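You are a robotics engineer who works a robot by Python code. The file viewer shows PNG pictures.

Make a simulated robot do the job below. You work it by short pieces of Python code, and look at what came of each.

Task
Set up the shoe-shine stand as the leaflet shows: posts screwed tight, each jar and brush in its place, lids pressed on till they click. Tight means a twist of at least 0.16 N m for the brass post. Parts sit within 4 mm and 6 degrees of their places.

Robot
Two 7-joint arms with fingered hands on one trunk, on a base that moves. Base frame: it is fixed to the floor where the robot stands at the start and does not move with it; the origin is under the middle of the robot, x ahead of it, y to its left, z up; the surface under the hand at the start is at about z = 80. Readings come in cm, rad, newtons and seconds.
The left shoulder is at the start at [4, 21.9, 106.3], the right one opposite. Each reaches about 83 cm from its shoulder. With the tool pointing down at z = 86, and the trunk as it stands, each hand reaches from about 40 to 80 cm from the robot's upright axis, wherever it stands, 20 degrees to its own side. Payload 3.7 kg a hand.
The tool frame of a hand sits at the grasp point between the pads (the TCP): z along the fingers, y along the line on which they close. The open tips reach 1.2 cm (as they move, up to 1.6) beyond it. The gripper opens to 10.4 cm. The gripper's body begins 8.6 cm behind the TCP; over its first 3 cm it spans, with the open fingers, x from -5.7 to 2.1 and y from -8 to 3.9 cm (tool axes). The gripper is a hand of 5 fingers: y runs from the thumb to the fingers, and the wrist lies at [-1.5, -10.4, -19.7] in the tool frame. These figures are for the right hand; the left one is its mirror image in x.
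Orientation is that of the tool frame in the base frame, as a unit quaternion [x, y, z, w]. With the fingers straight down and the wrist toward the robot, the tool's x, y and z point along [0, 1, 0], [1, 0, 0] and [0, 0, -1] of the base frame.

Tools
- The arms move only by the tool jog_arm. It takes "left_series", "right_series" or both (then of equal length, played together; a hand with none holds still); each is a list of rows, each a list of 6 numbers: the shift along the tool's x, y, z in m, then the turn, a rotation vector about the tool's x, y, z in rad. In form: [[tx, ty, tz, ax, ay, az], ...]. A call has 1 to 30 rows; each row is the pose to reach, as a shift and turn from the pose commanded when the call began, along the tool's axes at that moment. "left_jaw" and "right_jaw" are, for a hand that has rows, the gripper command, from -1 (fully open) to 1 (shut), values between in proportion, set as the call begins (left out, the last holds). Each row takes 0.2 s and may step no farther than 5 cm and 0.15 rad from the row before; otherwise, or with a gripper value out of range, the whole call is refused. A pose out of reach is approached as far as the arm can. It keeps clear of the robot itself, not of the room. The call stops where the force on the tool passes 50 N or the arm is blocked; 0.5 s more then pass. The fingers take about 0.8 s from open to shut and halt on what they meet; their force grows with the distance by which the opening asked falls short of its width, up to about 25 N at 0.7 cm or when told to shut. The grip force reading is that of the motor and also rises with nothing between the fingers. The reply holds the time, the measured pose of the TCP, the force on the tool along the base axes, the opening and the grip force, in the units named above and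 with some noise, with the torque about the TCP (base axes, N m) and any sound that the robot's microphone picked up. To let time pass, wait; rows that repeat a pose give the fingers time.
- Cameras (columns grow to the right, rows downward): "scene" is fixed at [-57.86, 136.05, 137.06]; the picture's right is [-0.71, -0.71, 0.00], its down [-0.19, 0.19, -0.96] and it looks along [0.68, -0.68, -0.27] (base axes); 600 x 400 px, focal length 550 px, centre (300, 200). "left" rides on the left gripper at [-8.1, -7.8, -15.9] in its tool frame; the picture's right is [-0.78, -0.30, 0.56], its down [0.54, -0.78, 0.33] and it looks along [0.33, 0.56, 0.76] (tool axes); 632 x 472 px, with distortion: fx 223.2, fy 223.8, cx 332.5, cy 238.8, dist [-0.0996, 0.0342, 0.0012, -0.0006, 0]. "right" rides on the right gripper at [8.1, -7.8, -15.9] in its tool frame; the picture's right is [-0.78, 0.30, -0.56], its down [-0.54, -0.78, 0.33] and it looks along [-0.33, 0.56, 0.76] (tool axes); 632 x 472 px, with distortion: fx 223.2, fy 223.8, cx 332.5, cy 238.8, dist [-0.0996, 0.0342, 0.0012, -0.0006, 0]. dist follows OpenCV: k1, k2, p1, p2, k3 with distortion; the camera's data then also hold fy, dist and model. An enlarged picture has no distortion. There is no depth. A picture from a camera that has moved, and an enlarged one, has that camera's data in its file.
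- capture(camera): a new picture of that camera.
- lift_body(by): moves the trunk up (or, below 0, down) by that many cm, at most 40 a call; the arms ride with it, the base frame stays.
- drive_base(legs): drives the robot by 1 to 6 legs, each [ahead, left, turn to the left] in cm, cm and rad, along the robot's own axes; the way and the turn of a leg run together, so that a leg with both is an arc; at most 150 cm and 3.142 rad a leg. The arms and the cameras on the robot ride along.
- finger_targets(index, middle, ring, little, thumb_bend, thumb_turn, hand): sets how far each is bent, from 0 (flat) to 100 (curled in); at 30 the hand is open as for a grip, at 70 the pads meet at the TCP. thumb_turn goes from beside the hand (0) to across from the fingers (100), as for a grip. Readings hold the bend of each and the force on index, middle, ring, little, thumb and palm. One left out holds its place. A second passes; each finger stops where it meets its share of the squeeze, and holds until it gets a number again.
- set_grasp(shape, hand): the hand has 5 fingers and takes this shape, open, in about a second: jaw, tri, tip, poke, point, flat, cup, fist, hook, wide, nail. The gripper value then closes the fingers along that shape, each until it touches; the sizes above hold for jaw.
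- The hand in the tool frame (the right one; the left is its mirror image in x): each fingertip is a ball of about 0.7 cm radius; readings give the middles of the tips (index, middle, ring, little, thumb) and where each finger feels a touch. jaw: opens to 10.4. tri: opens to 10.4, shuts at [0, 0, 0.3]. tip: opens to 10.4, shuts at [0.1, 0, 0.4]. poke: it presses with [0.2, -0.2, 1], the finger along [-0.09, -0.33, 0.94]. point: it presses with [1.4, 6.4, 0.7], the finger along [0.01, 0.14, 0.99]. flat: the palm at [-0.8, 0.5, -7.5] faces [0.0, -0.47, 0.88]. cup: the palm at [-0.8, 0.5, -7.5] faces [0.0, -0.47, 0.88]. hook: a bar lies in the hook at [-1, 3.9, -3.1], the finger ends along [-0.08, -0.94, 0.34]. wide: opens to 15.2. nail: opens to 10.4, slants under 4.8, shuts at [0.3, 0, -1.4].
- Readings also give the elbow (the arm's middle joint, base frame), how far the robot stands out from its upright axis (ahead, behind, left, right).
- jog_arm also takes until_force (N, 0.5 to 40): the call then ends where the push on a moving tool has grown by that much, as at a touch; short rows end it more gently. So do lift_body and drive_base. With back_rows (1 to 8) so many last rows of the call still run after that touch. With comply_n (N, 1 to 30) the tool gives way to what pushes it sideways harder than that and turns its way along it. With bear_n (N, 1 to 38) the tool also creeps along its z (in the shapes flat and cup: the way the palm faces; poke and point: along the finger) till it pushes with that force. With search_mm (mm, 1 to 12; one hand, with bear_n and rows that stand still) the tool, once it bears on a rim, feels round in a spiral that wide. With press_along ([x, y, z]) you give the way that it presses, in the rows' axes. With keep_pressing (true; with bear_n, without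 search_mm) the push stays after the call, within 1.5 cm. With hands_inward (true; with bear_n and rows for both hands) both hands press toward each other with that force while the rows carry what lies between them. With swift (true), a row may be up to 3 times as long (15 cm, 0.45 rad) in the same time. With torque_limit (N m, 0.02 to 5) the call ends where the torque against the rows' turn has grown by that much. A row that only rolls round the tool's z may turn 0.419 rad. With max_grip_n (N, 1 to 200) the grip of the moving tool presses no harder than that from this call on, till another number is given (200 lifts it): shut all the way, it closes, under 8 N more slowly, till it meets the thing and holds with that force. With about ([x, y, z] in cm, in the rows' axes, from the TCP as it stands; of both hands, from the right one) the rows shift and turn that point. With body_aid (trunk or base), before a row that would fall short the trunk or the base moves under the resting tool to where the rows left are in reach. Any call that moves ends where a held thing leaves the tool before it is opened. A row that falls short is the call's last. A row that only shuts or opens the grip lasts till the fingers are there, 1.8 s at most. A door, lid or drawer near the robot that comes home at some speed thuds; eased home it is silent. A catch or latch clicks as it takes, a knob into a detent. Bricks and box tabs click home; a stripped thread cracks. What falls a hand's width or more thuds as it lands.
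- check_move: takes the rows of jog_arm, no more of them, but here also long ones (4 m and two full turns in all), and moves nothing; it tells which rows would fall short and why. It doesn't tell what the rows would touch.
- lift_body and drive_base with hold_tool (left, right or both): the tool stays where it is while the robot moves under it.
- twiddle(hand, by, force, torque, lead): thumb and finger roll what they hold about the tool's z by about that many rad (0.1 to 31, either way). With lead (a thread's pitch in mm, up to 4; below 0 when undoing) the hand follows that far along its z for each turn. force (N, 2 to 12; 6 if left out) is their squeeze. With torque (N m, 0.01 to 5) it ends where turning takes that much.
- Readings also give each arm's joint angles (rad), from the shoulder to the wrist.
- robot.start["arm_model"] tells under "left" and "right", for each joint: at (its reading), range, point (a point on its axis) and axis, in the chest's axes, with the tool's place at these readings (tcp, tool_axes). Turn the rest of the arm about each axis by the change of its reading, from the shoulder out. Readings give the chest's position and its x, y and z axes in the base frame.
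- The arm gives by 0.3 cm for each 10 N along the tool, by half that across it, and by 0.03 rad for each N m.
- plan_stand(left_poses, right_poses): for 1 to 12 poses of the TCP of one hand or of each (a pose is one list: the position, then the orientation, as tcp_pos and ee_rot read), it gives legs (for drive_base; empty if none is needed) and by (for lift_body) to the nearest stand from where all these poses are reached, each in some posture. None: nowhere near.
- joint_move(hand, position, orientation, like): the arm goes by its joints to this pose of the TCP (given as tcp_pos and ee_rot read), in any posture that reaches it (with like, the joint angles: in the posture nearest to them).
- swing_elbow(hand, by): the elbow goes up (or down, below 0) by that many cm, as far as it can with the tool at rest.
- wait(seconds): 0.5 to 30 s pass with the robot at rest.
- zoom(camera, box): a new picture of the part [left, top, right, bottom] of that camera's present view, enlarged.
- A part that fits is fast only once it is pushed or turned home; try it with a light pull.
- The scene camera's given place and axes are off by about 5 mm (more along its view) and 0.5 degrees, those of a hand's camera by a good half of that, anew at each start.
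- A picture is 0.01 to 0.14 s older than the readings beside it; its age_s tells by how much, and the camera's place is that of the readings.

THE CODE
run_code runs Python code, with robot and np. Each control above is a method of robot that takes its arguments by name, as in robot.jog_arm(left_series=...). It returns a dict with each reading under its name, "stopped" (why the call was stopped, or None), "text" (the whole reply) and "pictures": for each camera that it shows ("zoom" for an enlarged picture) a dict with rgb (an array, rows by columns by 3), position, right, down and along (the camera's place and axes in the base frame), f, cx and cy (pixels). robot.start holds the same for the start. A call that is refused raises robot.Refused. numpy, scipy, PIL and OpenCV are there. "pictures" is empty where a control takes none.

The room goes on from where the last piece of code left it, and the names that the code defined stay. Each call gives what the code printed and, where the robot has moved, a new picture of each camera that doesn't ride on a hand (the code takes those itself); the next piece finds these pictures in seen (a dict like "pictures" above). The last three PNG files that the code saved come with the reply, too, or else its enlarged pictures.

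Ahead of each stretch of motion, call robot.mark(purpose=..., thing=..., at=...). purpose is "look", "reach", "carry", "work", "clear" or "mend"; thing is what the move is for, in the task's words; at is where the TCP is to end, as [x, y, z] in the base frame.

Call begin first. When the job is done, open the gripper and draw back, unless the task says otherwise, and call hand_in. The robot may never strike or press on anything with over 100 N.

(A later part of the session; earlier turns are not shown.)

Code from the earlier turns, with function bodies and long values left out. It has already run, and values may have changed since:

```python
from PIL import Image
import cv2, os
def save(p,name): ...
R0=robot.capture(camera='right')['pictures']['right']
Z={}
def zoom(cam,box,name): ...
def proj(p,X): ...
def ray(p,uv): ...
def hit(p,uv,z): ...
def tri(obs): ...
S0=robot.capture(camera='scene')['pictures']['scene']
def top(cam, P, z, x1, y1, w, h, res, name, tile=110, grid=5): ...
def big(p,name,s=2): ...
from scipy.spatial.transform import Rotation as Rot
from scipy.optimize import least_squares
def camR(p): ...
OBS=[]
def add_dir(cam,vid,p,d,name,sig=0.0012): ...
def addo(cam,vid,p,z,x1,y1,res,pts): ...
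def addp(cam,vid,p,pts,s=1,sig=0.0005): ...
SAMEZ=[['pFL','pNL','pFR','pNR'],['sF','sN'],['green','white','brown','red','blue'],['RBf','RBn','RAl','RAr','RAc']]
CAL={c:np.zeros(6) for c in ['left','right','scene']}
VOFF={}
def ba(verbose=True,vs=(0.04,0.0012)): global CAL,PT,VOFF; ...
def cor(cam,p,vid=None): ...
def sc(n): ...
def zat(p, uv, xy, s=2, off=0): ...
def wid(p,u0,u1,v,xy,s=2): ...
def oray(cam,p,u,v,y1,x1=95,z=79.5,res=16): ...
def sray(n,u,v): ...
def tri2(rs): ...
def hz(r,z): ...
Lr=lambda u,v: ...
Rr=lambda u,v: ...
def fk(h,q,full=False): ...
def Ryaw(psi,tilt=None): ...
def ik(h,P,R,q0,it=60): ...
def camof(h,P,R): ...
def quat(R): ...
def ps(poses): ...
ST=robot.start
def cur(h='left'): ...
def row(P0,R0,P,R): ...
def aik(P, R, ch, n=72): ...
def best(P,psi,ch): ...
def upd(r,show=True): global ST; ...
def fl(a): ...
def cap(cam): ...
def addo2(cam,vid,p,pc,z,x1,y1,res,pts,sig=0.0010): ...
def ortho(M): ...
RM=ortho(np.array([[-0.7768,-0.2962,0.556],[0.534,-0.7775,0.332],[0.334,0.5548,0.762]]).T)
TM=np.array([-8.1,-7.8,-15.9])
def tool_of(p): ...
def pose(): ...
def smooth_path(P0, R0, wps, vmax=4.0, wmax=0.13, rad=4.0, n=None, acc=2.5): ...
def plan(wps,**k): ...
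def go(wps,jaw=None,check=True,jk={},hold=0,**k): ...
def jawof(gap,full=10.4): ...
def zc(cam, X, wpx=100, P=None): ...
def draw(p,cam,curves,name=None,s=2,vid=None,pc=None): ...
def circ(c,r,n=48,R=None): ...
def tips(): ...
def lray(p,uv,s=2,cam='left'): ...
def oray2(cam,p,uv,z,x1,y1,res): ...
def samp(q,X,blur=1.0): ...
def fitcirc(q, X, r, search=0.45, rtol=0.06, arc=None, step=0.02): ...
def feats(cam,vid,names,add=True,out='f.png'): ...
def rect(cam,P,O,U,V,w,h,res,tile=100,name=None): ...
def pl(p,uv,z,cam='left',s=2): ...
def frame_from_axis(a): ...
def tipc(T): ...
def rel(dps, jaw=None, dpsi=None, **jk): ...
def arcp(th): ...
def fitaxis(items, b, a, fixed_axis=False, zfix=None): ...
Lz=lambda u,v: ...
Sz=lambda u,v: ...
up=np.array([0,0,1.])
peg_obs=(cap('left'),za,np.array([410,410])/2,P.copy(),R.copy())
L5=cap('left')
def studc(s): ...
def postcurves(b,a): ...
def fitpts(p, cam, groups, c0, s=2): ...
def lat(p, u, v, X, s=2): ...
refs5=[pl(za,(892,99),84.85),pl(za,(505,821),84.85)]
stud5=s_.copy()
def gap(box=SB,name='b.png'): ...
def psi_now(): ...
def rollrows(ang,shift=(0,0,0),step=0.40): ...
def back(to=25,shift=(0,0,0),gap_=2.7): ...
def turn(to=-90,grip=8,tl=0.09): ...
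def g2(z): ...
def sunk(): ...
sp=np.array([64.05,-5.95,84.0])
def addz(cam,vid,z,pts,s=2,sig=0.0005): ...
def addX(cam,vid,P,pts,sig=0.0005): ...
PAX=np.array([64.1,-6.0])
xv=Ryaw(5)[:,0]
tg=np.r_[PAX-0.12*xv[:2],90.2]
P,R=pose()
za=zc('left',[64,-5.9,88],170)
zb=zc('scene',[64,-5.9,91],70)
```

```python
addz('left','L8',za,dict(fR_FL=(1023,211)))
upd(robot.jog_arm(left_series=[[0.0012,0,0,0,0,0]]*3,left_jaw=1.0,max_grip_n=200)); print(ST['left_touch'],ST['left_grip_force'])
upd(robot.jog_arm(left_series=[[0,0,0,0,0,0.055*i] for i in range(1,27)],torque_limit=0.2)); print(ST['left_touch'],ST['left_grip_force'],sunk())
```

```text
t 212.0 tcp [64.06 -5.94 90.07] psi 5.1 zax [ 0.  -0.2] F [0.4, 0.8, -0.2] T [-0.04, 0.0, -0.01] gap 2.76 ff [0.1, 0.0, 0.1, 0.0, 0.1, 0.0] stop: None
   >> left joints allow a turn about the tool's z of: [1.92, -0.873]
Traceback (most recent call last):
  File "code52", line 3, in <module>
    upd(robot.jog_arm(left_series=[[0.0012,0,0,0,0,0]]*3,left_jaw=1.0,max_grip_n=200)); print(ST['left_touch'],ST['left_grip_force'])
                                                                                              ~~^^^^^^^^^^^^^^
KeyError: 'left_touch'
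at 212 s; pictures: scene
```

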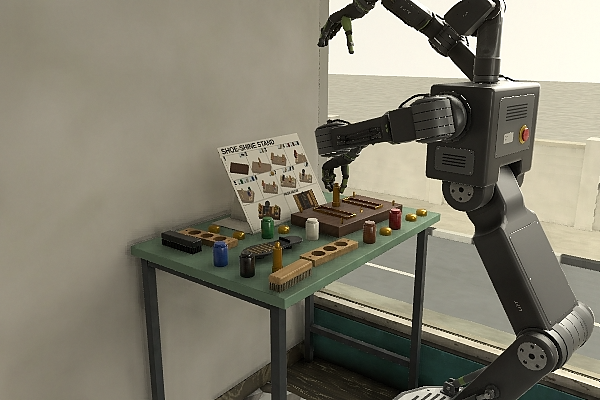

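```python
upd(robot.jog_arm(left_series=[[0,0,0,0,0,0]]*2+[[0,0,0,0,0,0.055*i] for i in range(1,27)],left_jaw=1.0,torque_limit=0.2)); print(ST.get('left_touch'),ST['left_grip_force'],ST['left_fingertips'],sunk())
```

```text
t 215.9 tcp [64.15 -5.74 90.01] psi -20.5 zax [0.3 0.2] F [1.1, 0.8, 0.3] T [-0.02, -0.11, 0.2] gap 1.48 ff [12.0, 16.0, 0.1, 0.0, 22.2, 0.0] stop: stopped in row 11 (left hand): the torque grew by the amount asked; the commanded pose is now the measured one
   >> left joints allow a turn about the tool's z of: [1.396, -1.396] | stopped in row 11 (left hand): the torque grew by the amount asked; the commanded pose is now the measured one
[[-0.67, 1.25, 0.33], [0.78, 0.85, 0.46], None, None, [-0.19, -1.25, 0.17]] 25.0 [[-0.88, 1.63, 0.41], [1.1, 1.19, 0.25], [2.51, -0.44, -6.58], [3.74, -0.66, -6.91], [-0.23, -1.82, 0.27]] (np.float64(0.3563218390804598), np.float32(0.9054633))
at 216 s; pictures: scene, 457_zoom.png
```

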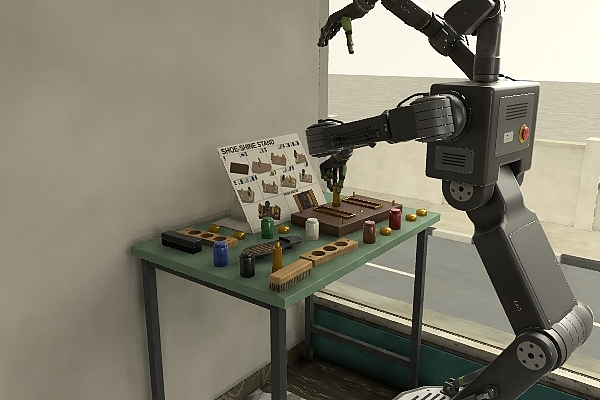

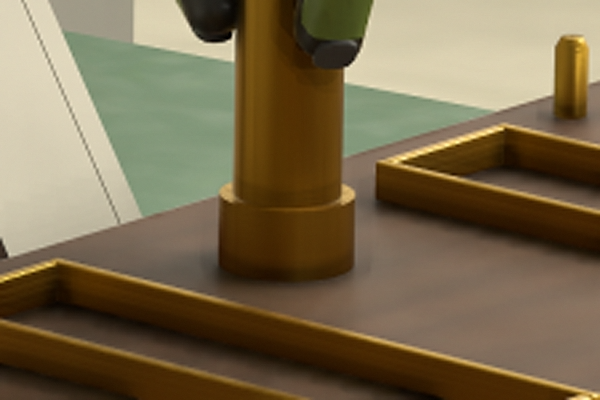

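```python
upd(robot.jog_arm(left_series=[[0,0,0,0,0,0.03*i] for i in range(1,5)]+[[0,0,0,0,0,0.12]],torque_limit=0.07)); print(ST.get('left_touch'),ST['left_grip_force'])
```

```text
t 217.8 tcp [64.19 -5.74 90.  ] psi -26.4 zax [ 0.6 -0.1] F [1.4, 0.2, 0.1] T [-0.03, -0.03, 0.27] gap 1.42 ff [12.3, 14.6, 0.0, 0.0, 21.3, 0.0] stop: stopped in row 5 (left hand): the torque grew by the amount asked; the commanded pose is now the measured one
   >> left joints allow a turn about the tool's z of: [1.222, -1.396] | stopped in row 5 (left hand): the torque grew by the amount asked; the commanded pose is now the measured one
[[-0.73, 1.15, 0.4], [0.77, 0.86, 0.5], None, None, [0.09, -1.24, 0.19]] 25.4
at 218 s; pictures: scene
```

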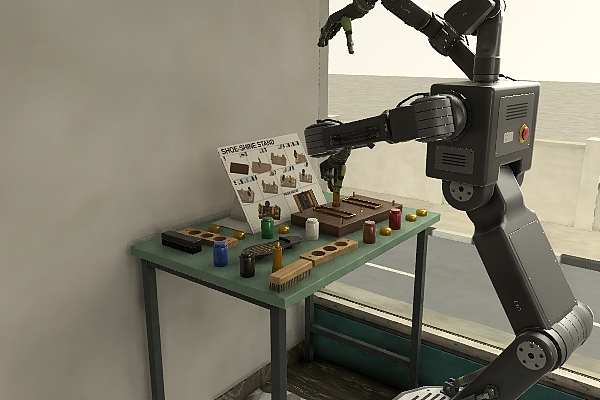

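```python
TOOLOBS=[]
def addtool(z,uv,Xt,sig,s=2): TOOLOBS.append((camR(z).T@ray(z,np.array(uv,float)/s),RM.T@(np.array(Xt,float)-TM),sig))
for uv,Xt in (((522,180),[-0.91,3.27,0.4]),((415,245),[0.87,3.32,0.36]),((640,705),[0.02,-3.42,0.28])): addtool(za,uv,Xt,0.004)
addtool(peg_obs[1],(410,410),[-0.09,-0.2,-0.27],0.003)
import inspect
def ba(verbose=True,vs=(0.07,0.001)):
    global CAL,PT,VOFF
    cnt={}
    for o in OBS: cnt.setdefault(o[5],set()).add(o[1])
    names=sorted(n for n in cnt if len(cnt[n])>1); obs=[o for o in OBS if o[5] in names]
    views=sorted({o[1] for o in obs if o[0]!='scene'}); cams=['left','right','scene']; X0=[]
    for n in names: X0.append(tri2([(o[2],o[3]@o[4]) for o in obs if o[5]==n])[0])
    ci=np.array([cams.index(o[0]) for o in obs]); vi=np.array([views.index(o[1]) if o[0]!='scene' else len(views) for o in obs]); ni=np.array([names.index(o[5]) for o in obs])
    P=np.array([o[2] for o in obs]);R=np.array([o[3] for o in obs]);D=np.array([o[4] for o in obs]);S=np.array([o[6] for o in obs])
    sg=np.array([[.25,.25,.3,.004,.004,.004]]*2+[[.4,.4,.8,.007,.007,.007]]); nv=len(views)
    TD=np.array([t[0] for t in TOOLOBS]);TX=np.array([t[1] for t in TOOLOBS]);TS=np.array([t[2] for t in TOOLOBS])
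    def f(x,raw=False):
        c=x[:18].reshape(3,6); v=np.vstack([x[18:18+6*nv].reshape(nv,6),np.zeros(6)]); X=x[18+6*nv:].reshape(-1,3); o=c[ci]+v[vi]
        d=np.einsum('nji,nj->ni',R,X[ni]-P)-o[:,:3]; d=Rot.from_rotvec(-o[:,3:]).apply(d); L=np.linalg.norm(d,axis=1,keepdims=True); e=d/L-D
        if raw: return np.linalg.norm(e,axis=1)*L[:,0]
        t=Rot.from_rotvec(-c[0,3:]).apply(TX-c[0,:3]); t=t/np.linalg.norm(t,axis=1,keepdims=True)-TD
        r=[(e/S[:,None]).ravel(),(c/sg).ravel(),(v[:-1]/np.array([vs[0]]*3+[vs[1]]*3)).ravel(),(t/TS[:,None]).ravel()]
        for g in SAMEZ:
            zz=np.array([X[names.index(n),2] for n in g if n in names]); r.append((zz-zz.mean())/0.01)
        return np.concatenate(r)
    s=least_squares(f,np.r_[np.zeros(18+6*nv),np.ravel(X0)],loss='soft_l1',f_scale=2,x_scale='jac')
    CAL={c:s.x[6*i:6*i+6] for i,c in enumerate(cams)}; PT={n:s.x[18+6*nv:].reshape(-1,3)[i] for i,n in enumerate(names)}; VOFF={v:s.x[18+6*i:24+6*i] for i,v in enumerate(views)}; e=f(s.x,True)
    if verbose:
        for c in cams: print(c,CAL[c][:3],np.degrees(CAL[c][3:]))
        for i,n in enumerate(names): print(n,PT[n],'max %.2f'%max(ee for o,ee in zip(obs,e) if o[5]==n))
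        print({k:np.round(v[:3],2).tolist() for k,v in VOFF.items()})
SAMEZ.append(['fR_FL','fR_FR','fL_FR']); ba()
```

```text
left [0.29 0.16 0.12] [-0.12 -0.02  0.1 ]
right [ 0.1  -0.06 -0.37] [-0.02 -0.22 -0.23]
scene [ 0.42 -0.05  0.4 ] [ 0.37  0.35 -0.  ]
P1 [64.13 48.93 88.53] max 0.08
P2 [41.72 43.15 88.52] max 0.01
RAc [43.83 13.83 82.02] max 0.09
RAl [40.06 32.49 82.02] max 0.03
RAr [40.99 14.93 82.02] max 0.04
RBf [83.47 43.51 82.02] max 0.07
RBn [66.2  40.19 82.02] max 0.06
blue [56.77 50.43 86.37] max 0.15
brown [39.38  6.89 86.37] max 0.08
fL_FR [65.81 -0.43 84.9 ] max 0.03
fR_FL [ 66.09 -11.48  84.9 ] max 0.15
fR_FR [ 66.24 -15.89  84.9 ] max 0.14
green [64.7  26.02 86.37] max 0.07
pFL [66.97  8.55 85.9 ] max 0.07
pFR [ 67.64 -20.22  85.9 ] max 0.06
pNL [49.39  8.08 85.9 ] max 0.06
pNR [ 50.08 -20.67  85.9 ] max 0.05
red [41.78 -9.86 86.37] max 0.07
sF [63.97 -5.86 85.49] max 0.06
sFb [64.05 -5.96 84.09] max 0.03
sN [52.99 -6.17 85.49] max 0.06
white [53.85 17.11 86.37] max 0.05
{'L0': [0.04, 0.03, 0.02], 'L1': [-0.0, -0.01, -0.0], 'L2': [0.01, -0.04, 0.03], 'L3': [-0.11, 0.0, -0.02], 'L5': [-0.01, -0.03, -0.23], 'L7': [0.11, 0.06, 0.14], 'L8': [-0.01, -0.02, 0.0], 'R0': [0.03, 0.0, -0.01], 'R1': [-0.01, -0.01, 0.0], 'R3': [-0.01, 0.0, -0.01]}
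at 218 s; pictures: none, as the robot has not moved
```

```python
P,R=pose()
robot.mark(purpose='reach',thing='brass post (second)',at=[41.72,43.15,86.5])
rows,path=plan([([P[0],P[1],96.5],-26,2.5),([44,39,96],-20,6),([41.72,43.15,90.6],-20)],vmax=4.2,acc=3)
rows=[[0]*6]+rows; print(len(rows),robot.check_move(left_series=rows)['text'].split('\n')[0])
upd(robot.jog_arm(left_series=rows,left_jaw=jawof(5.4)))
P,R=pose();print(P,ST['left_elbow']); p2=np.r_[PT['P2'][:2],80.0]
za=zc('left',p2+[0,0,6],150); draw(za,'left',postcurves(p2,up)+[(t,(0,255,255)) for t in tips()[[0,1,4]]],'a.png'); zb=zc('scene',p2+[0,0,8],80); draw(zb,'scene',postcurves(p2,up)+[(t,(0,255,255)) for t in tips()[[0,1,4]]],'b.png')
```

```text
19 every row is in reach
t 222.8 tcp [42.14 43.4  90.89] psi -20.6 zax [-0.1  0.1] F [1.2, 0.4, -0.1] T [-0.02, 0.0, 0.01] gap 5.41 ff [0.0, 0.1, 0.1, 0.0, 0.1, 0.1] stop: None
   >> left joints allow a turn about the tool's z of: [3.142, 0.0]
[42.14 43.37 90.81] [6.6, 53.53, 122.9]
at 223 s; pictures: scene, a.png, b.png
```

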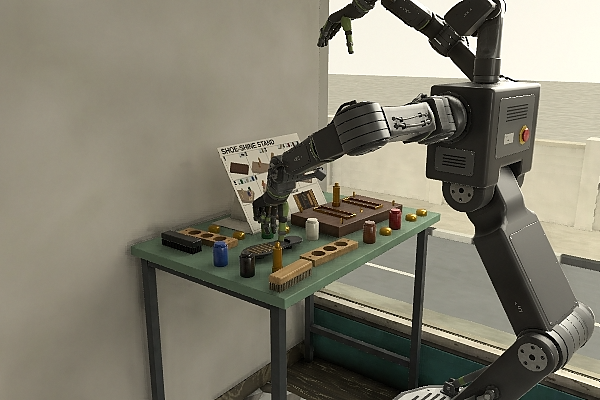

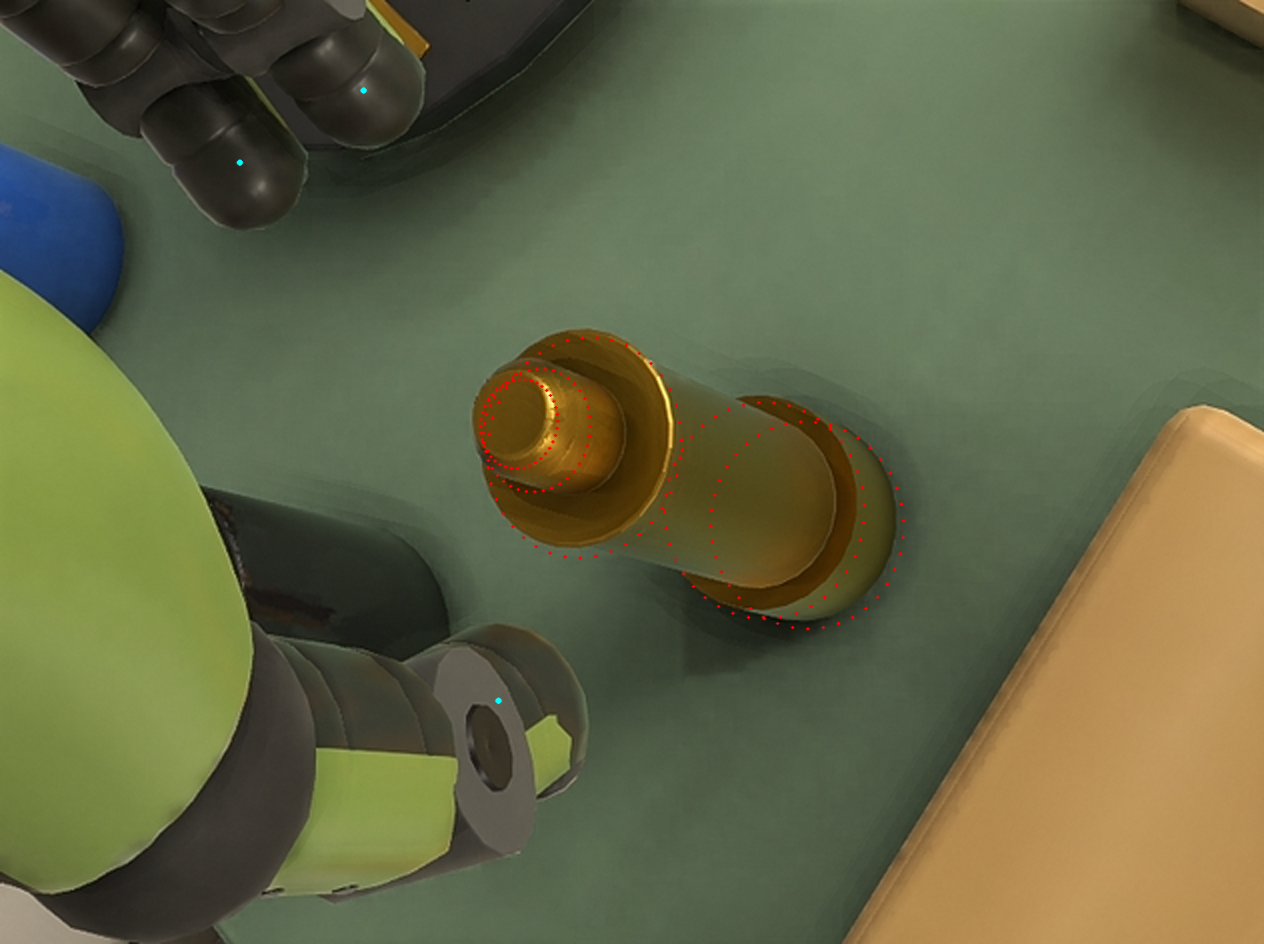

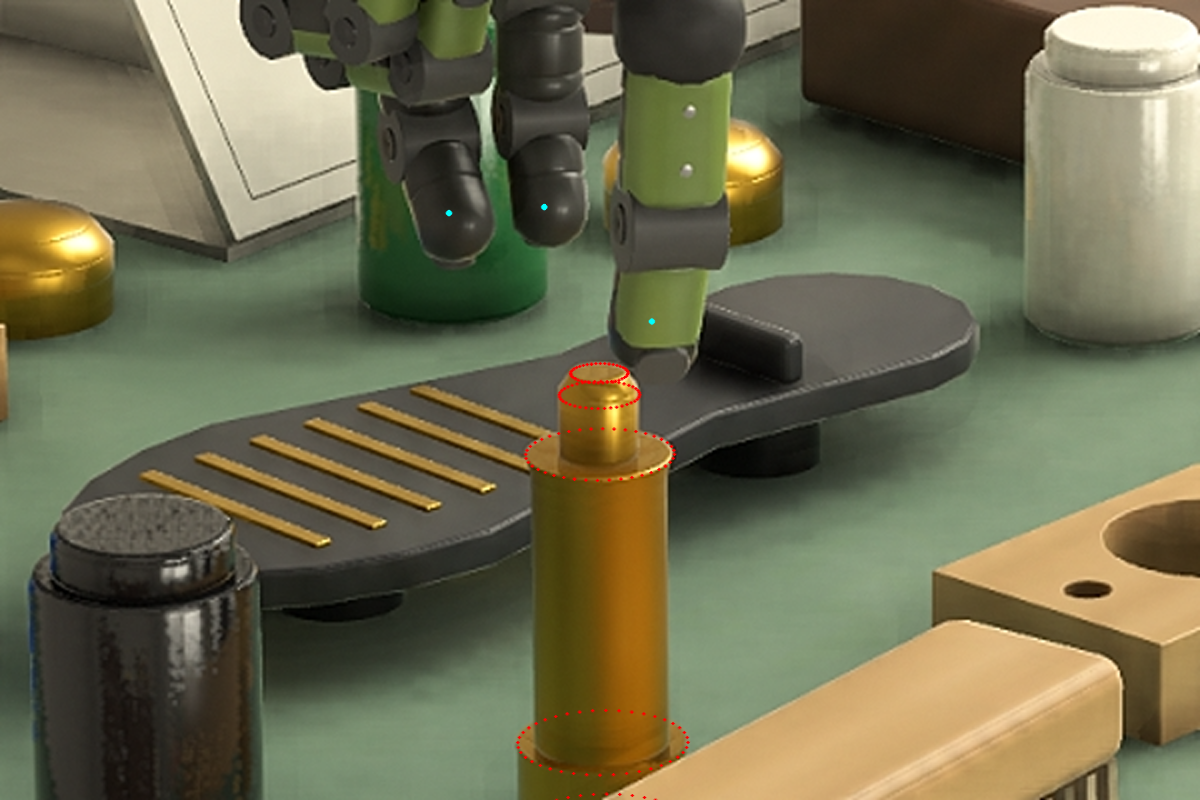

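```python
print(ST['left_joint angles'])
c,e=fitpts(za,'left',[([(671,425),(640,352),(580,329),(565,546),(640,515),(497,510)],7,1.3),([(895,505),(805,619),(870,585)],0,1.5)],p2);print(c,e)
P0,R0=pose()
path=smooth_path(P0,R0,[([41.75,43.15,86.5],-20)],vmax=2)+smooth_path(np.array([41.75,43.15,86.5]),Ryaw(-20),[([42,43,96],-20),([52,5,96],-10,8),([53,-6.17,95],0)],vmax=4)
print(len(path),robot.check_move(left_series=[row(P0,R0,p,r) for p,r in path])['text'])
```

```text
[1.19, 1.782, -1.632, 2.028, 1.543, -0.508, -0.159]
[41.9  43.15 80.  ] [-0.    0.   -0.01 -0.01  0.01  0.02  0.02 -0.01 -0.01]
21 every row is in reach
left fingertips at the last pose, as now bent (base frame): [[56.5, -7.1, 94.6], [56.5, -5.3, 94.6], [52.4, -3.7, 100.5], [52.3, -2.5, 101.2], [49.6, -6.2, 94.7]]
at 223 s; pictures: scene
```

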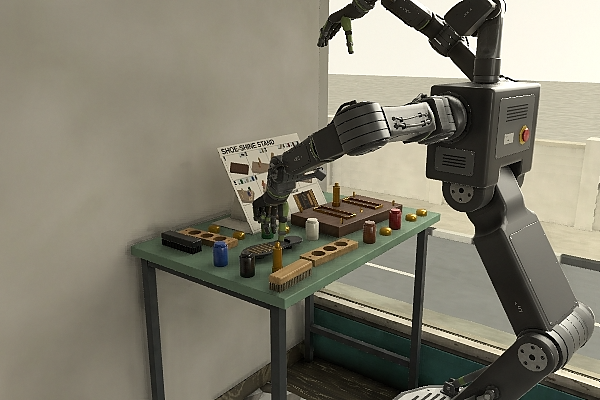

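```python
d=np.array([-0.24,-0.22,0])
rel([d+[0,0,-0.3],d+[0,0,-1.1],d+[0,0,-2.2],d+[0,0,-3.2],d+[0,0,-3.9],d+[0,0,-4.25],d+[0,0,-4.35]])
P,R=pose();print(P)
za=zc('left',p2+[0,0,5],150); b2=np.r_[P[:2],80]; draw(za,'left',postcurves(b2,up)+[(t,(0,255,255)) for t in tips()[[0,1,4]]],'a.png')
```

```text
t 225.3 tcp [41.9  43.07 86.28] psi -20.6 zax [-0.1  0.1] F [-0.3, -0.1, 0.0] T [0.01, 0.0, 0.01] gap 5.41 ff [0.1, 0.0, 0.0, 0.1, 0.0, 0.0] stop: None
   >> left joints allow a turn about the tool's z of: [0.0, 0.0]
[41.75 43.07 86.43]
at 225 s; pictures: scene, a.png
```

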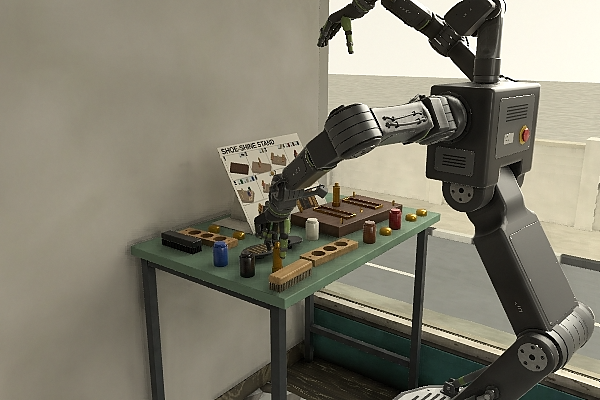

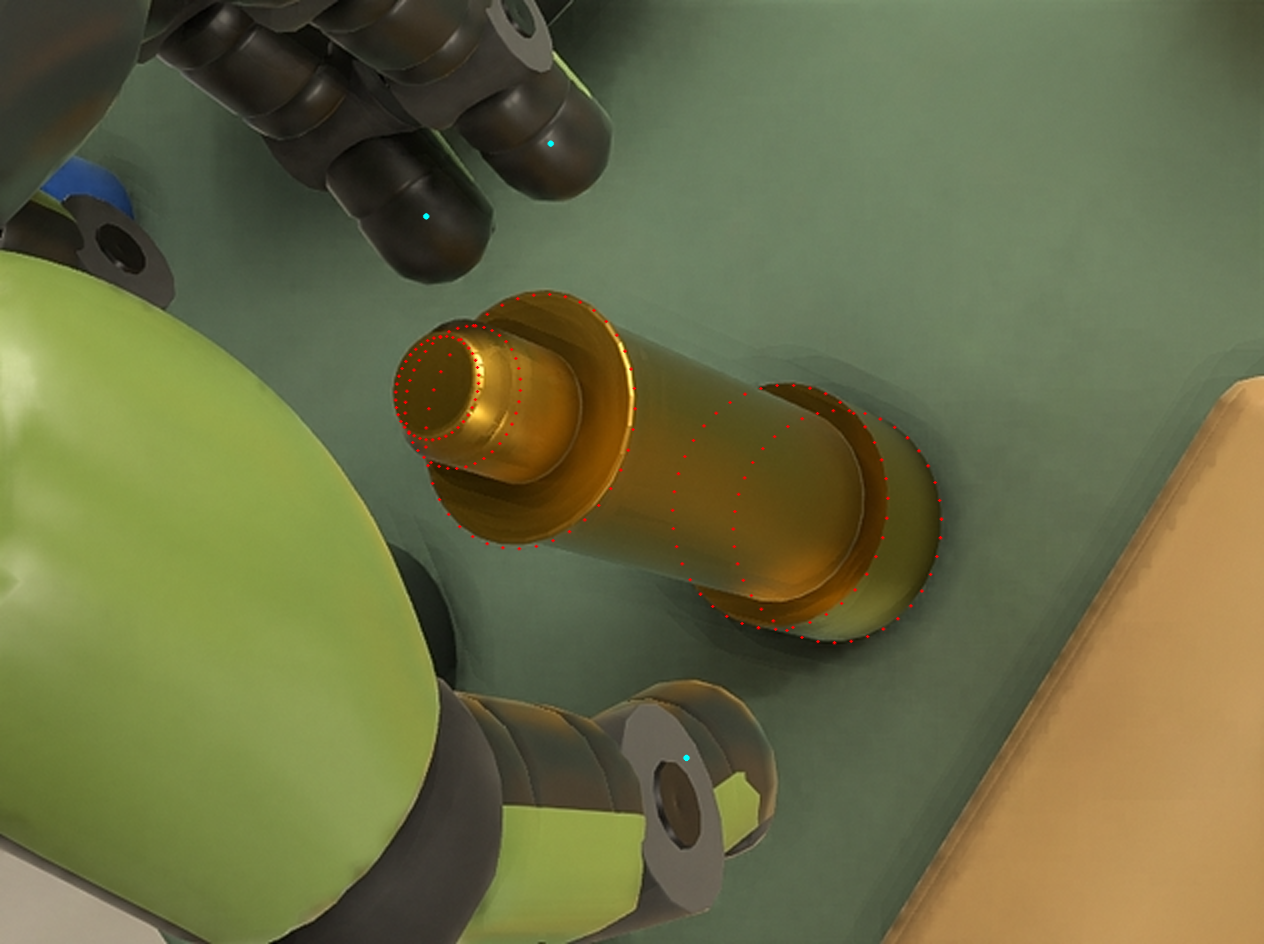

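```python
upd(robot.jog_arm(left_series=[[0]*6]*2,left_jaw=1.0,max_grip_n=12)); print(ST.get('left_touch'),ST['left_grip_force'])
assert ST['left_finger forces'][4]>4
P,R=pose(); hb=P[2]-80.0; sN=PT['sN']
robot.mark(purpose='carry',thing='brass post (second) to the near stud',at=[53.0,-6.2,91.0])
go([([P[0],P[1],96],-20,3.5),([52,6,96],10,8),([53.05,-6.2,95.2],20)],vmax=3.6,hold=1,acc=3)
print(ST.get('left_touch'),ST['left_joint angles'],ST['left_elbow'])
P,R=pose();print(P,hb)
b2=P+R@np.array([0,0,hb])
za=zc('left',P+[0,0,-4.5],135); zb=zc('scene',P+[0,0,-6],50)
draw(za,'left',postcurves(b2,up)+studc(sN),'a.png');draw(zb,'scene',postcurves(b2,up)+studc(sN),'b.png')
```

```text
t 227.6 tcp [41.87 43.04 86.29] psi -20.6 zax [-0.1  0.1] F [1.3, -0.5, -0.8] T [0.04, 0.01, 0.0] gap 1.78 ff [3.3, 4.3, 0.0, 0.0, 7.6, 0.1] stop: None
   >> left joints allow a turn about the tool's z of: [0.0, 0.0]
[[-0.59, 1.0, 0.36], [0.62, 0.96, 0.44], None, None, [-0.02, -1.23, 0.3]] 9.4
t 233.0 tcp [53.5  -6.05 95.11] psi 20.0 zax [ 0.1 -0.3] F [-0.5, 0.5, -3.7] T [0.02, 0.04, 0.03] gap 1.73 ff [4.9, 5.6, 0.0, 0.0, 10.0, 0.0] stop: None
   >> left joints allow a turn about the tool's z of: [3.491, -1.571]
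[[-0.61, 1.0, 0.35], [0.62, 1.09, 0.46], None, None, [0.06, -1.34, 0.4]] [1.333, 0.042, -1.534, 1.656, 0.717, -1.831, 1.859] [41.95, 21.13, 114.04]
[53.44 -6.02 95.18] 6.431675127688379
at 233 s; pictures: scene, a.png, b.png
```

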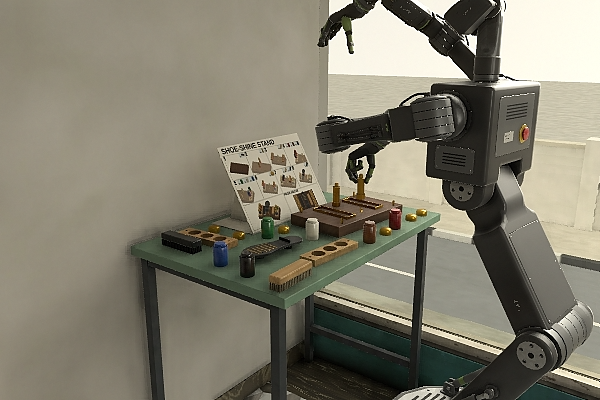

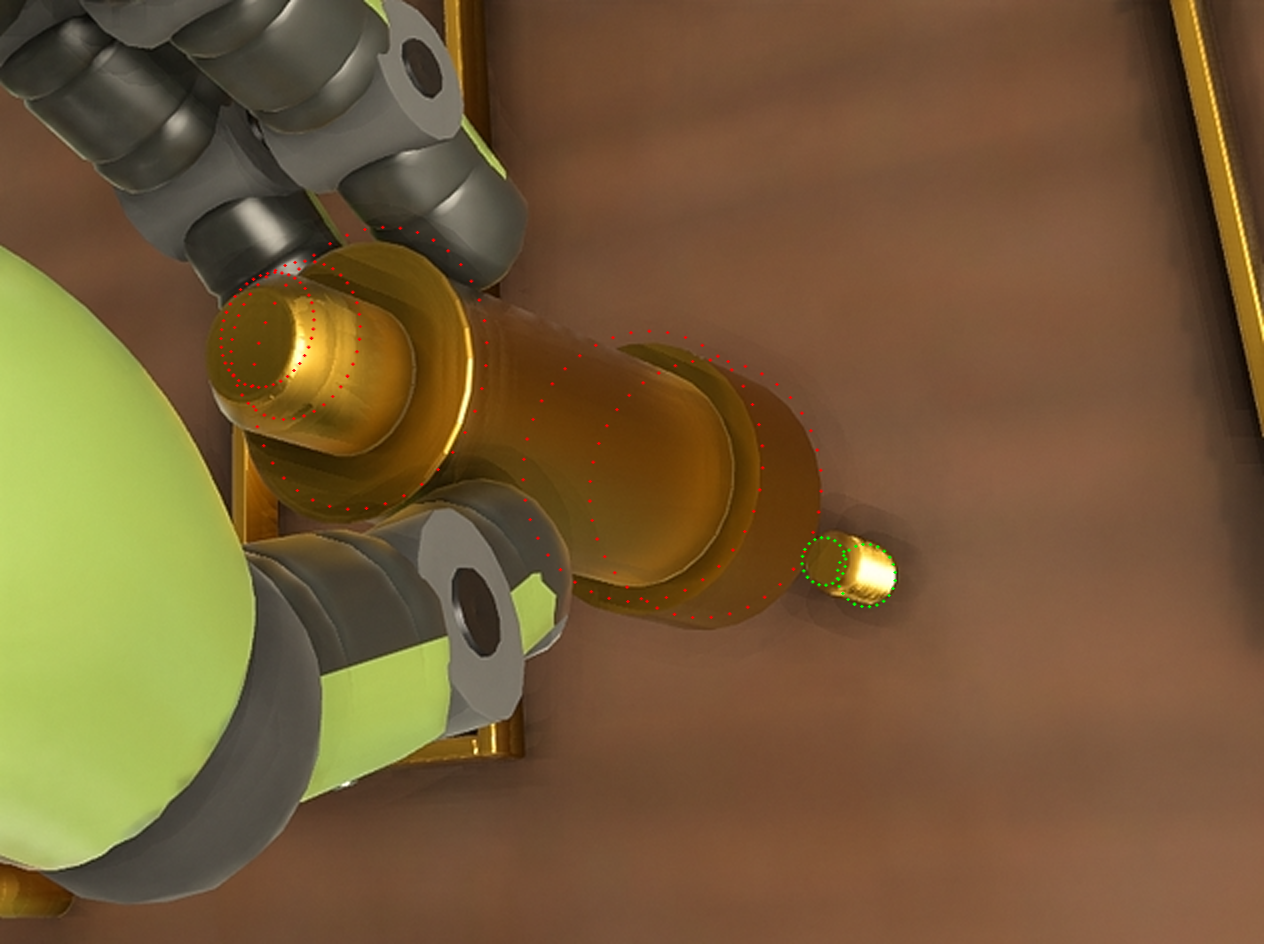

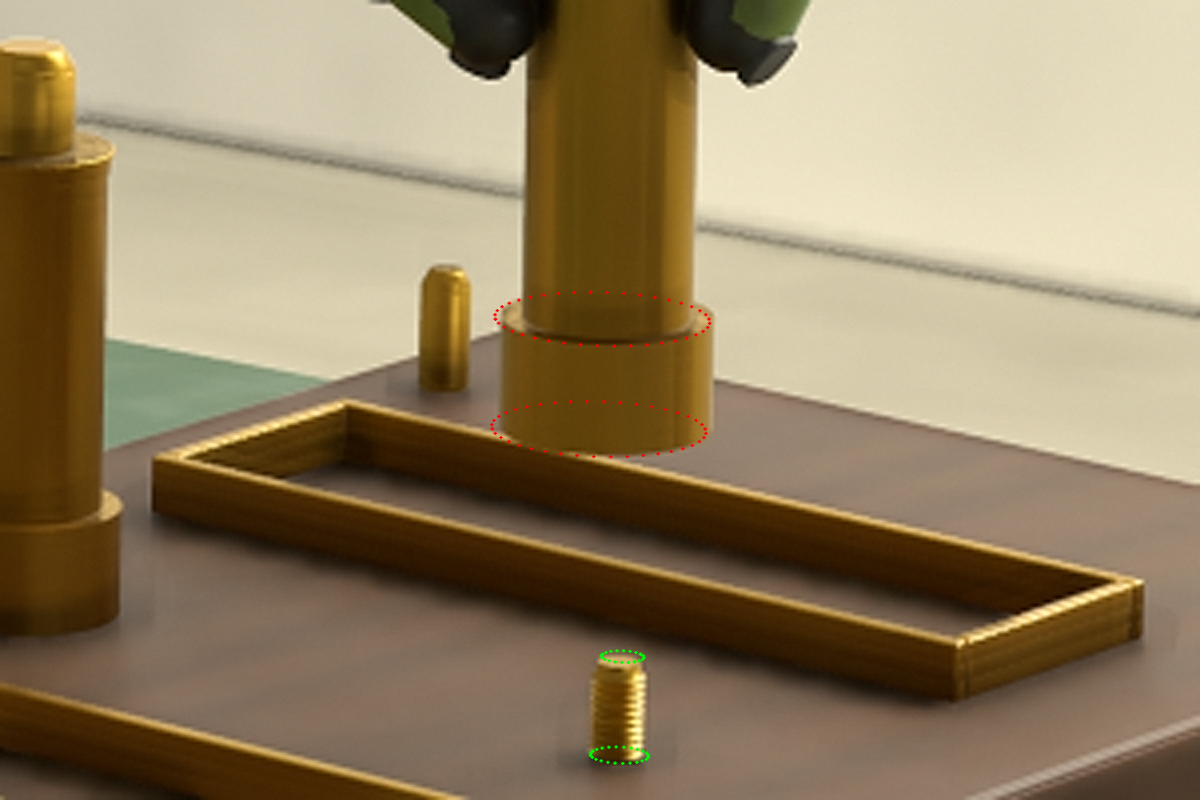

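```python
print(np.degrees(Rot.from_matrix(R@cur()[1].T).as_rotvec()))
qs=cor('scene',zb); zbot=zat(qs,(607,457),P,off=1.5); ztop=zat(qs,(620,658),sN); zbase=zat(qs,(618,766),sN,off=.4); print(zbot,ztop,zbase,P[2]-zbot)
c,e=fitpts(za,'left',[([(820,490),(808,560),(765,612),(705,629),(803,423)],0,1.5),([(759,470),(635,614),(715,580),(650,344),(727,385),(590,603)],1.6,1.5)],[53.4,-6,zbot]);print(c,e)
s_,e=fitpts(za,'left',[([(896,575),(865,605),(870,541),(888,596),(890,554)],0,.41)],[53,-6.2,zbase]);print(s_,e)
t_,e=fitpts(za,'left',[([(473,365),(450,283),(385,243),(445,460),(345,521),(270,492)],0,1.3)],[53.4,-6,zbot+7]);print('shoulder',t_,e)
l1,n=lat(zb,608,390,sN);l2,_=lat(zb,618.5,715,sN);l3,_=lat(zb,611.5,110,sN);print('scene lateral',l1-l2,'top',l3-l2,n,'left says',(c-s_)[:2],(c-s_)[:2]@n)
```

```text
[ 0.06 -0.08 -0.05]
88.76202468232255 85.46731330443123 83.99482581703981 6.422788493658516
[53.31 -6.03 88.76] [-0.    0.03  0.03 -0.01  0.04 -0.03 -0.01 -0.02 -0.01 -0.05 -0.02]
[53.03 -6.17 83.99] [-0.    0.01  0.01  0.01 -0.  ]
shoulder [53.34 -5.91 95.76] [-0.   -0.   -0.01  0.01 -0.02  0.01]
scene lateral -0.2928072892631752 top -0.3678562932178937 [-0.79 -0.62] left says [0.29 0.14] -0.31194053618783335
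at 233 s; pictures: none, as the robot has not moved
```

```python
def orth(q,c,h,res=50):
    g=np.arange(-h,h,1/res); gx,gy=np.meshgrid(g,g,indexing='ij'); return samp(q,np.asarray(c,float)+np.stack([gx,gy,0*gx],-1),0.5)
def patch(c,h=1.3,cam='left'):
    P_=cap(cam); uv=proj(cor(cam,P_),circ(c,h*1.45)); z=zc(cam,c,max(np.ptp(uv[:,0]),np.ptp(uv[:,1])*1.34,60),P_); return orth(cor(cam,z),c,h)
def shift_of(A_,B_,m=22,res=50):
    f=lambda I:(np.sqrt(I[...,1]+I[...,0])-1.0*np.sqrt(2*I[...,2])).astype(np.float32)
    a,b=f(A_),f(B_); M=cv2.matchTemplate(b,a[m:-m,m:-m],cv2.TM_CCOEFF_NORMED); i,j=np.unravel_index(M.argmax(),M.shape); return np.array([i-m,j-m,0])/res,M.max()
RC=[np.array([51.4,-11.75,84.9]),np.array([51.2,-16.2,84.9])]
RC=[np.array([51.4,-11.8,84.9]),np.array([51.1,-0.85,84.9])]
pa=[patch(c_) for c_ in RC]; stud=s_.copy()
d=np.array([-0.28,-0.13,0])
rel([d*.6+[0,0,-.6],d+[0,0,-1.7],d+[0,0,-2.6],d+[0,0,-2.95]])
P,R=pose();print(P)
pb=[patch(c_) for c_ in RC]; print([shift_of(a,b) for a,b in zip(pa,pb)])
za=zc('left',P+[0,0,-4.5],135); zb=zc('scene',P+[0,0,-6],50)
b2=P+R@np.array([-0.0,-0.13,hb]); draw(za,'left',postcurves(b2,up)[:2],'a.png');big(zb,'b.png')
Image.fromarray(np.hstack(pa+pb).astype(np.uint8)).save('c.png')
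```

```text
t 234.2 tcp [53.11 -6.1  92.43] psi 20.0 zax [ 0.1 -0.3] F [-0.2, 0.3, -2.5] T [0.0, -0.03, 0.0] gap 1.73 ff [6.2, 7.1, 0.1, 0.1, 10.6, 0.0] stop: None
   >> left joints allow a turn about the tool's z of: [3.491, -1.571]
[52.97 -6.26 92.34]
[(array([-0.04, -0.12,  0.  ]), np.float32(0.98403543)), (array([ 0.14, -0.12,  0.  ]), np.float32(0.60478246))]
at 234 s; pictures: scene, a.png, b.png, c.png
```

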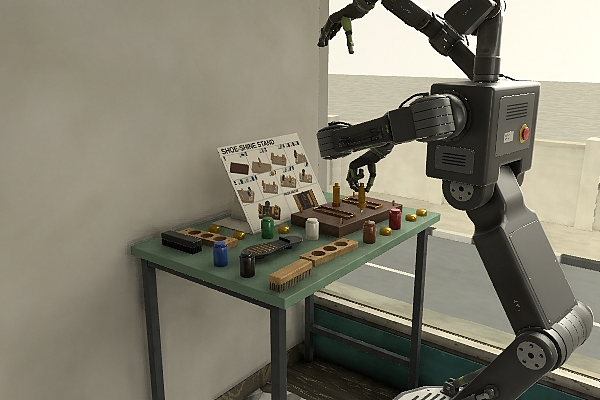

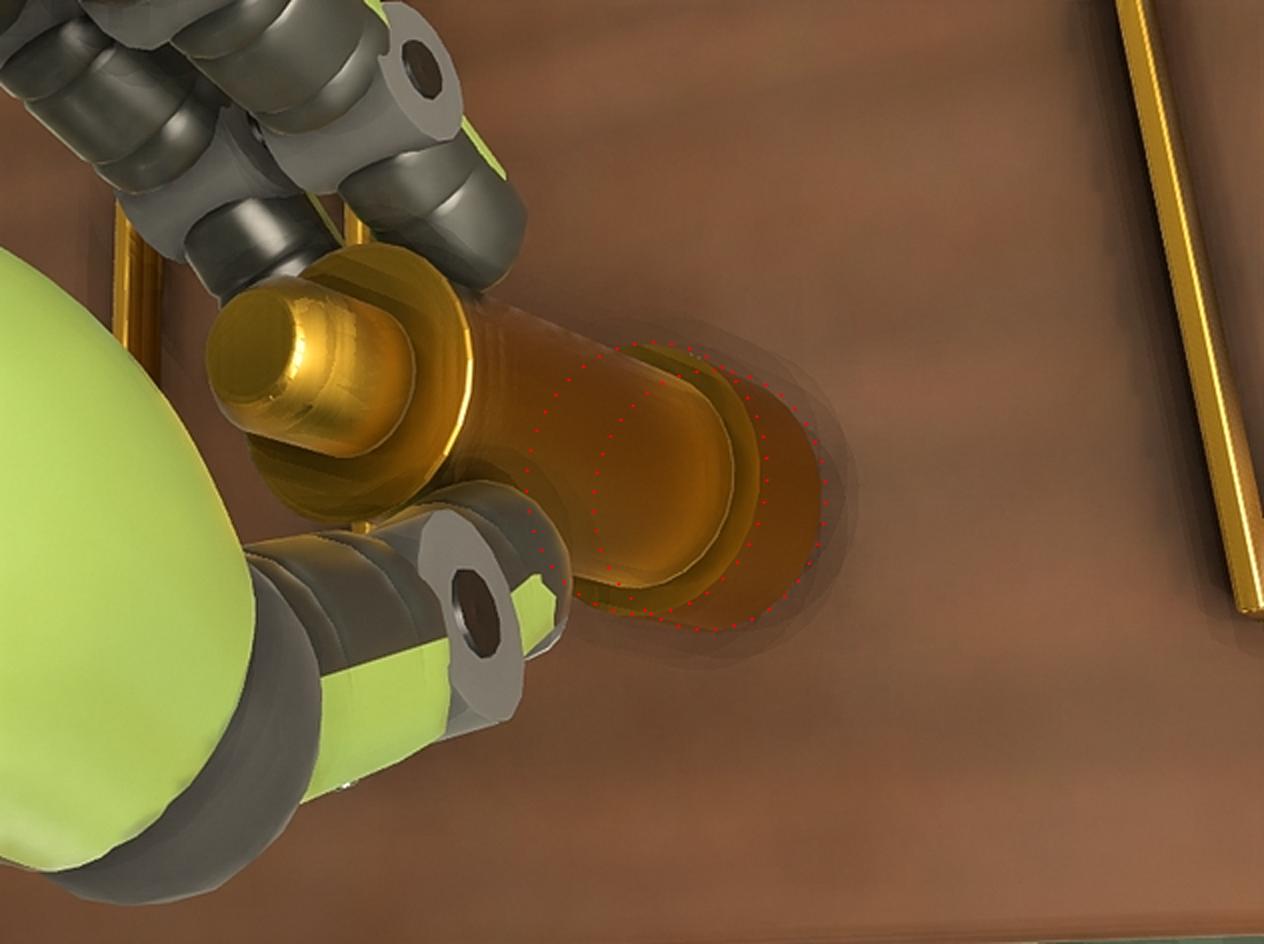

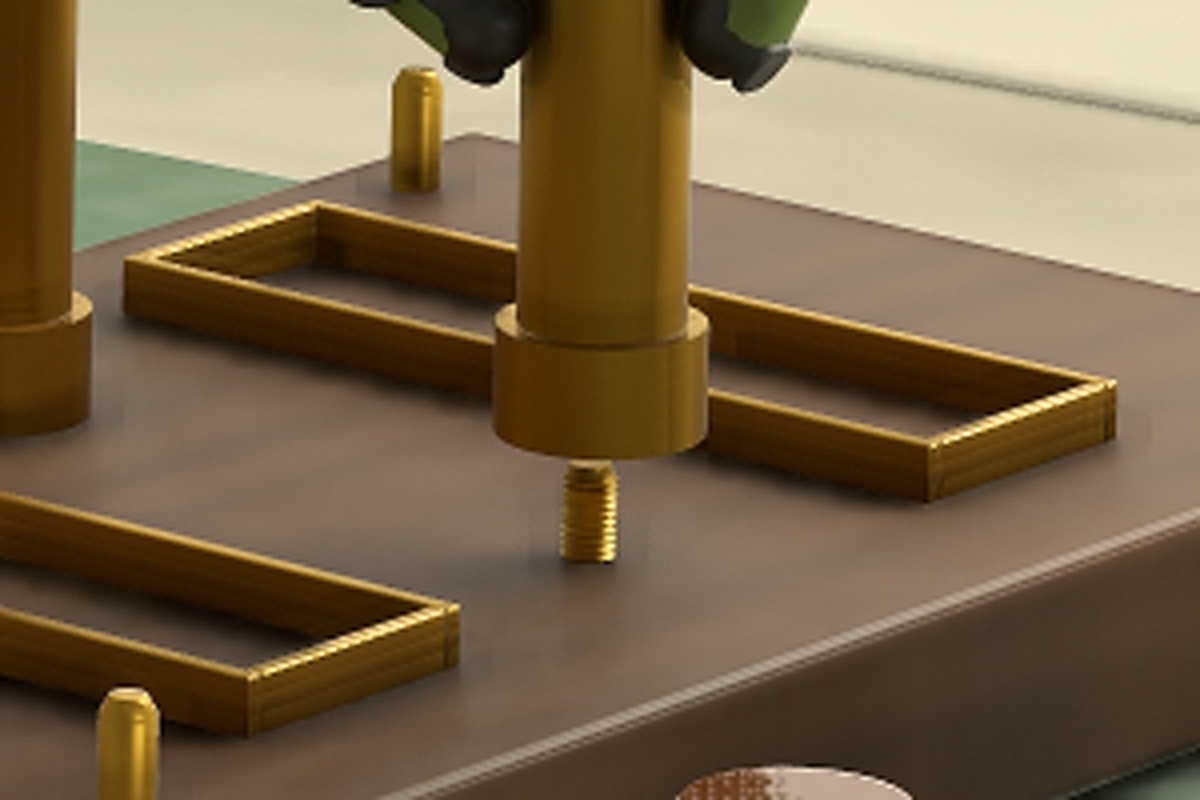

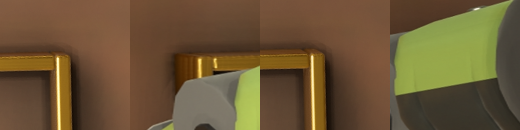

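```python
d=np.array([0.16,0.0,0])
rel([d]+[d+[0,0,-0.15*i] for i in range(1,12)],until_force=4)
P,R=pose();print(P,ST.get('left_touch'))
print(proj(cor('scene',S0),sN))
BX=[346,198,376,218]; zb=gap(BX)
```

```text
t 237.5 tcp [53.03 -6.28 90.84] psi 20.0 zax [ 0.1 -0.3] F [-0.9, -2.3, -1.3] T [0.0, 0.01, -0.03] gap 1.77 ff [6.4, 6.5, 0.0, 0.0, 11.6, 0.0] stop: stopped in row 12 (left hand): the force on the tool changed by as much as was asked; the commanded pose now lies on the row's line, as far along as the tool got
   >> left joints allow a turn about the tool's z of: [3.491, -1.396] | stopped in row 12 (left hand): the force on the tool changed by as much as was asked; the commanded pose now lies on the row's line, as far along as the tool got
[53.15 -6.45 91.01] [[-0.65, 1.03, 0.31], [0.6, 1.03, 0.39], None, None, [0.02, -1.37, 0.33]]
[361.35 208.02]
at 238 s; pictures: scene, b.png
```

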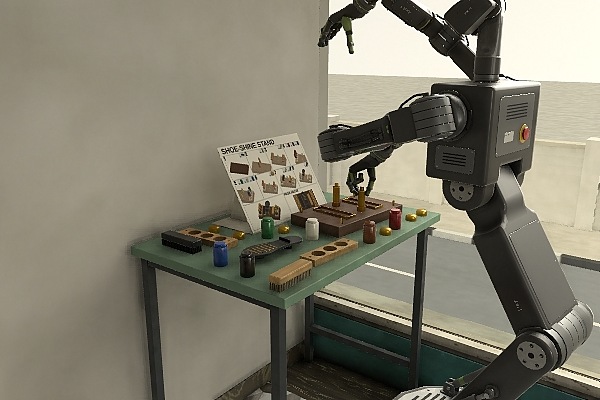

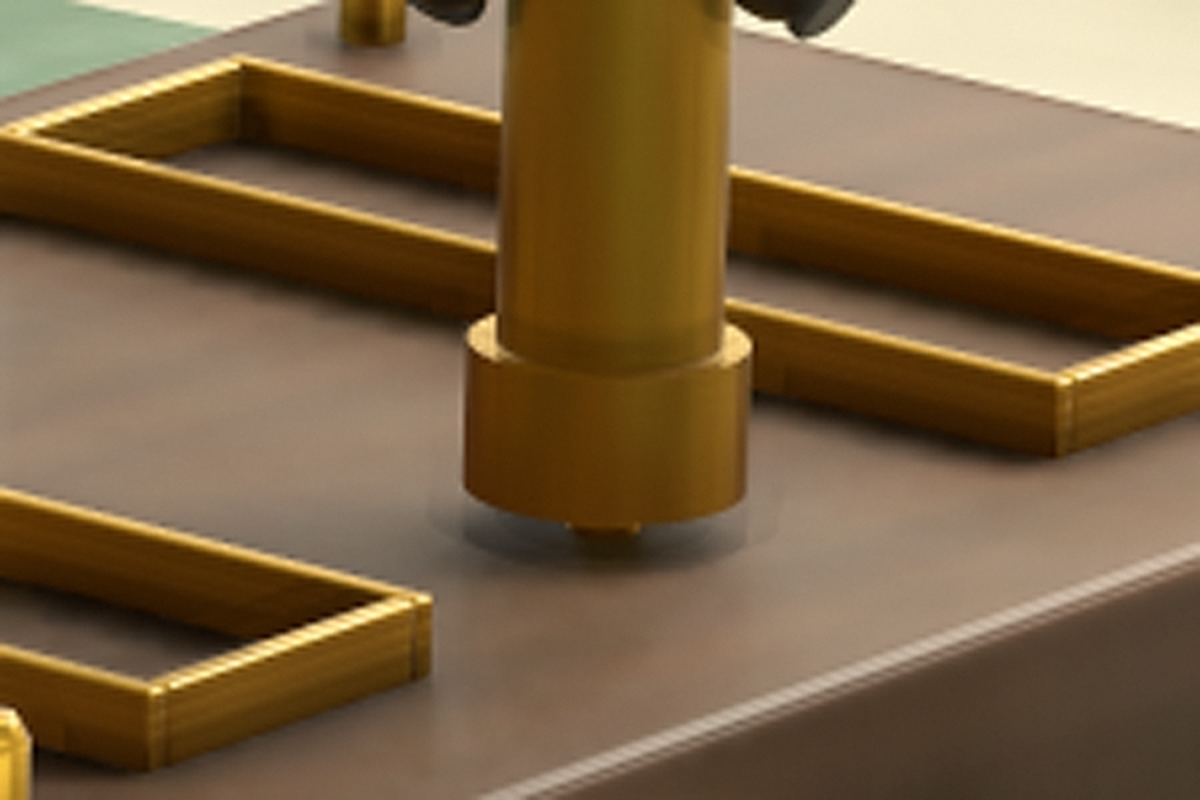

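```python
robot.mark(purpose='work',thing='screw the second brass post tight',at=fl(P+[0,0,-0.5]))
tmpl=g2(zb)[345:400,490:730].copy()
def sunk():
    z=robot.zoom(camera='scene',box=BX)['pictures']['zoom']; m=cv2.matchTemplate(g2(z)[325:470,480:740],tmpl,cv2.TM_CCOEFF_NORMED); i,j=np.unravel_index(m.argmax(),m.shape); return round((i-20)/91.,3),int(j-10),round(float(m.max()),2)
def ok(rows):
    t=robot.check_move(left_series=rows)['text'].split('\n')[0]
    if 'every row is in reach' not in t: raise RuntimeError(t)
    return rows
r=upd(robot.jog_arm(left_series=ok(rollrows(np.radians(psi_now()+120))[1:]),torque_limit=0.12)); print(sunk(),ST.get('left_touch'),ST['left_joint angles'])
upd(robot.jog_arm(left_series=ok(rollrows(np.radians(psi_now()-40),(0.03,-0.1,0.05))),left_jaw=jawof(3.8))); print(ST['left_joint angles'],ST['left_elbow'])
r=upd(robot.jog_arm(left_series=ok(rollrows(np.radians(psi_now()+120))),left_jaw=1.0,max_grip_n=12,torque_limit=0.12)); print(sunk(),ST.get('left_touch'),ST['left_joint angles'])
zb=gap(BX)
```

```text
t 239.7 tcp [53.12 -6.19 90.87] psi -119.9 zax [-0.1 -0.4] F [-2.4, -1.1, -2.1] T [-0.01, 0.04, 0.05] gap 1.78 ff [6.1, 8.7, 0.0, 0.1, 10.8, 0.1] stop: None
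   >> left joints allow a turn about the tool's z of: [1.047, -3.84]
(np.float64(0.044), 0, 0.99) [[-0.59, 1.1, 0.41], [0.52, 1.11, 0.48], None, None, [0.09, -1.35, 0.31]] [1.304, 0.175, -1.489, 1.155, 1.929, -1.236, -1.241]
t 242.2 tcp [53.27 -6.25 90.88] psi 39.8 zax [-0.2 -0.1] F [0.4, 0.4, 0.3] T [0.01, 0.0, 0.02] gap 3.85 ff [0.1, 0.1, 0.1, 0.1, 0.0, 0.1] stop: None
   >> left joints allow a turn about the tool's z of: [3.665, -1.047]
[1.25, -0.072, -1.564, 1.457, 0.71, -1.939, 2.126] [40.91, 17.73, 111.43]
t 245.4 tcp [53.15 -6.24 90.89] psi -119.8 zax [-0.1 -0.6] F [-1.6, -2.5, 0.7] T [0.0, 0.0, 0.05] gap 1.67 ff [6.9, 7.2, 0.1, 0.0, 9.7, 0.1] stop: None
   >> left joints allow a turn about the tool's z of: [0.873, -3.84]
(np.float64(0.099), 0, 0.99) [[-0.76, 1.1, 0.32], [0.6, 1.17, 0.37], None, None, [0.03, -1.32, 0.32]] [1.29, 0.171, -1.464, 1.148, 1.908, -1.25, -1.243]
at 245 s; pictures: scene, b.png
```

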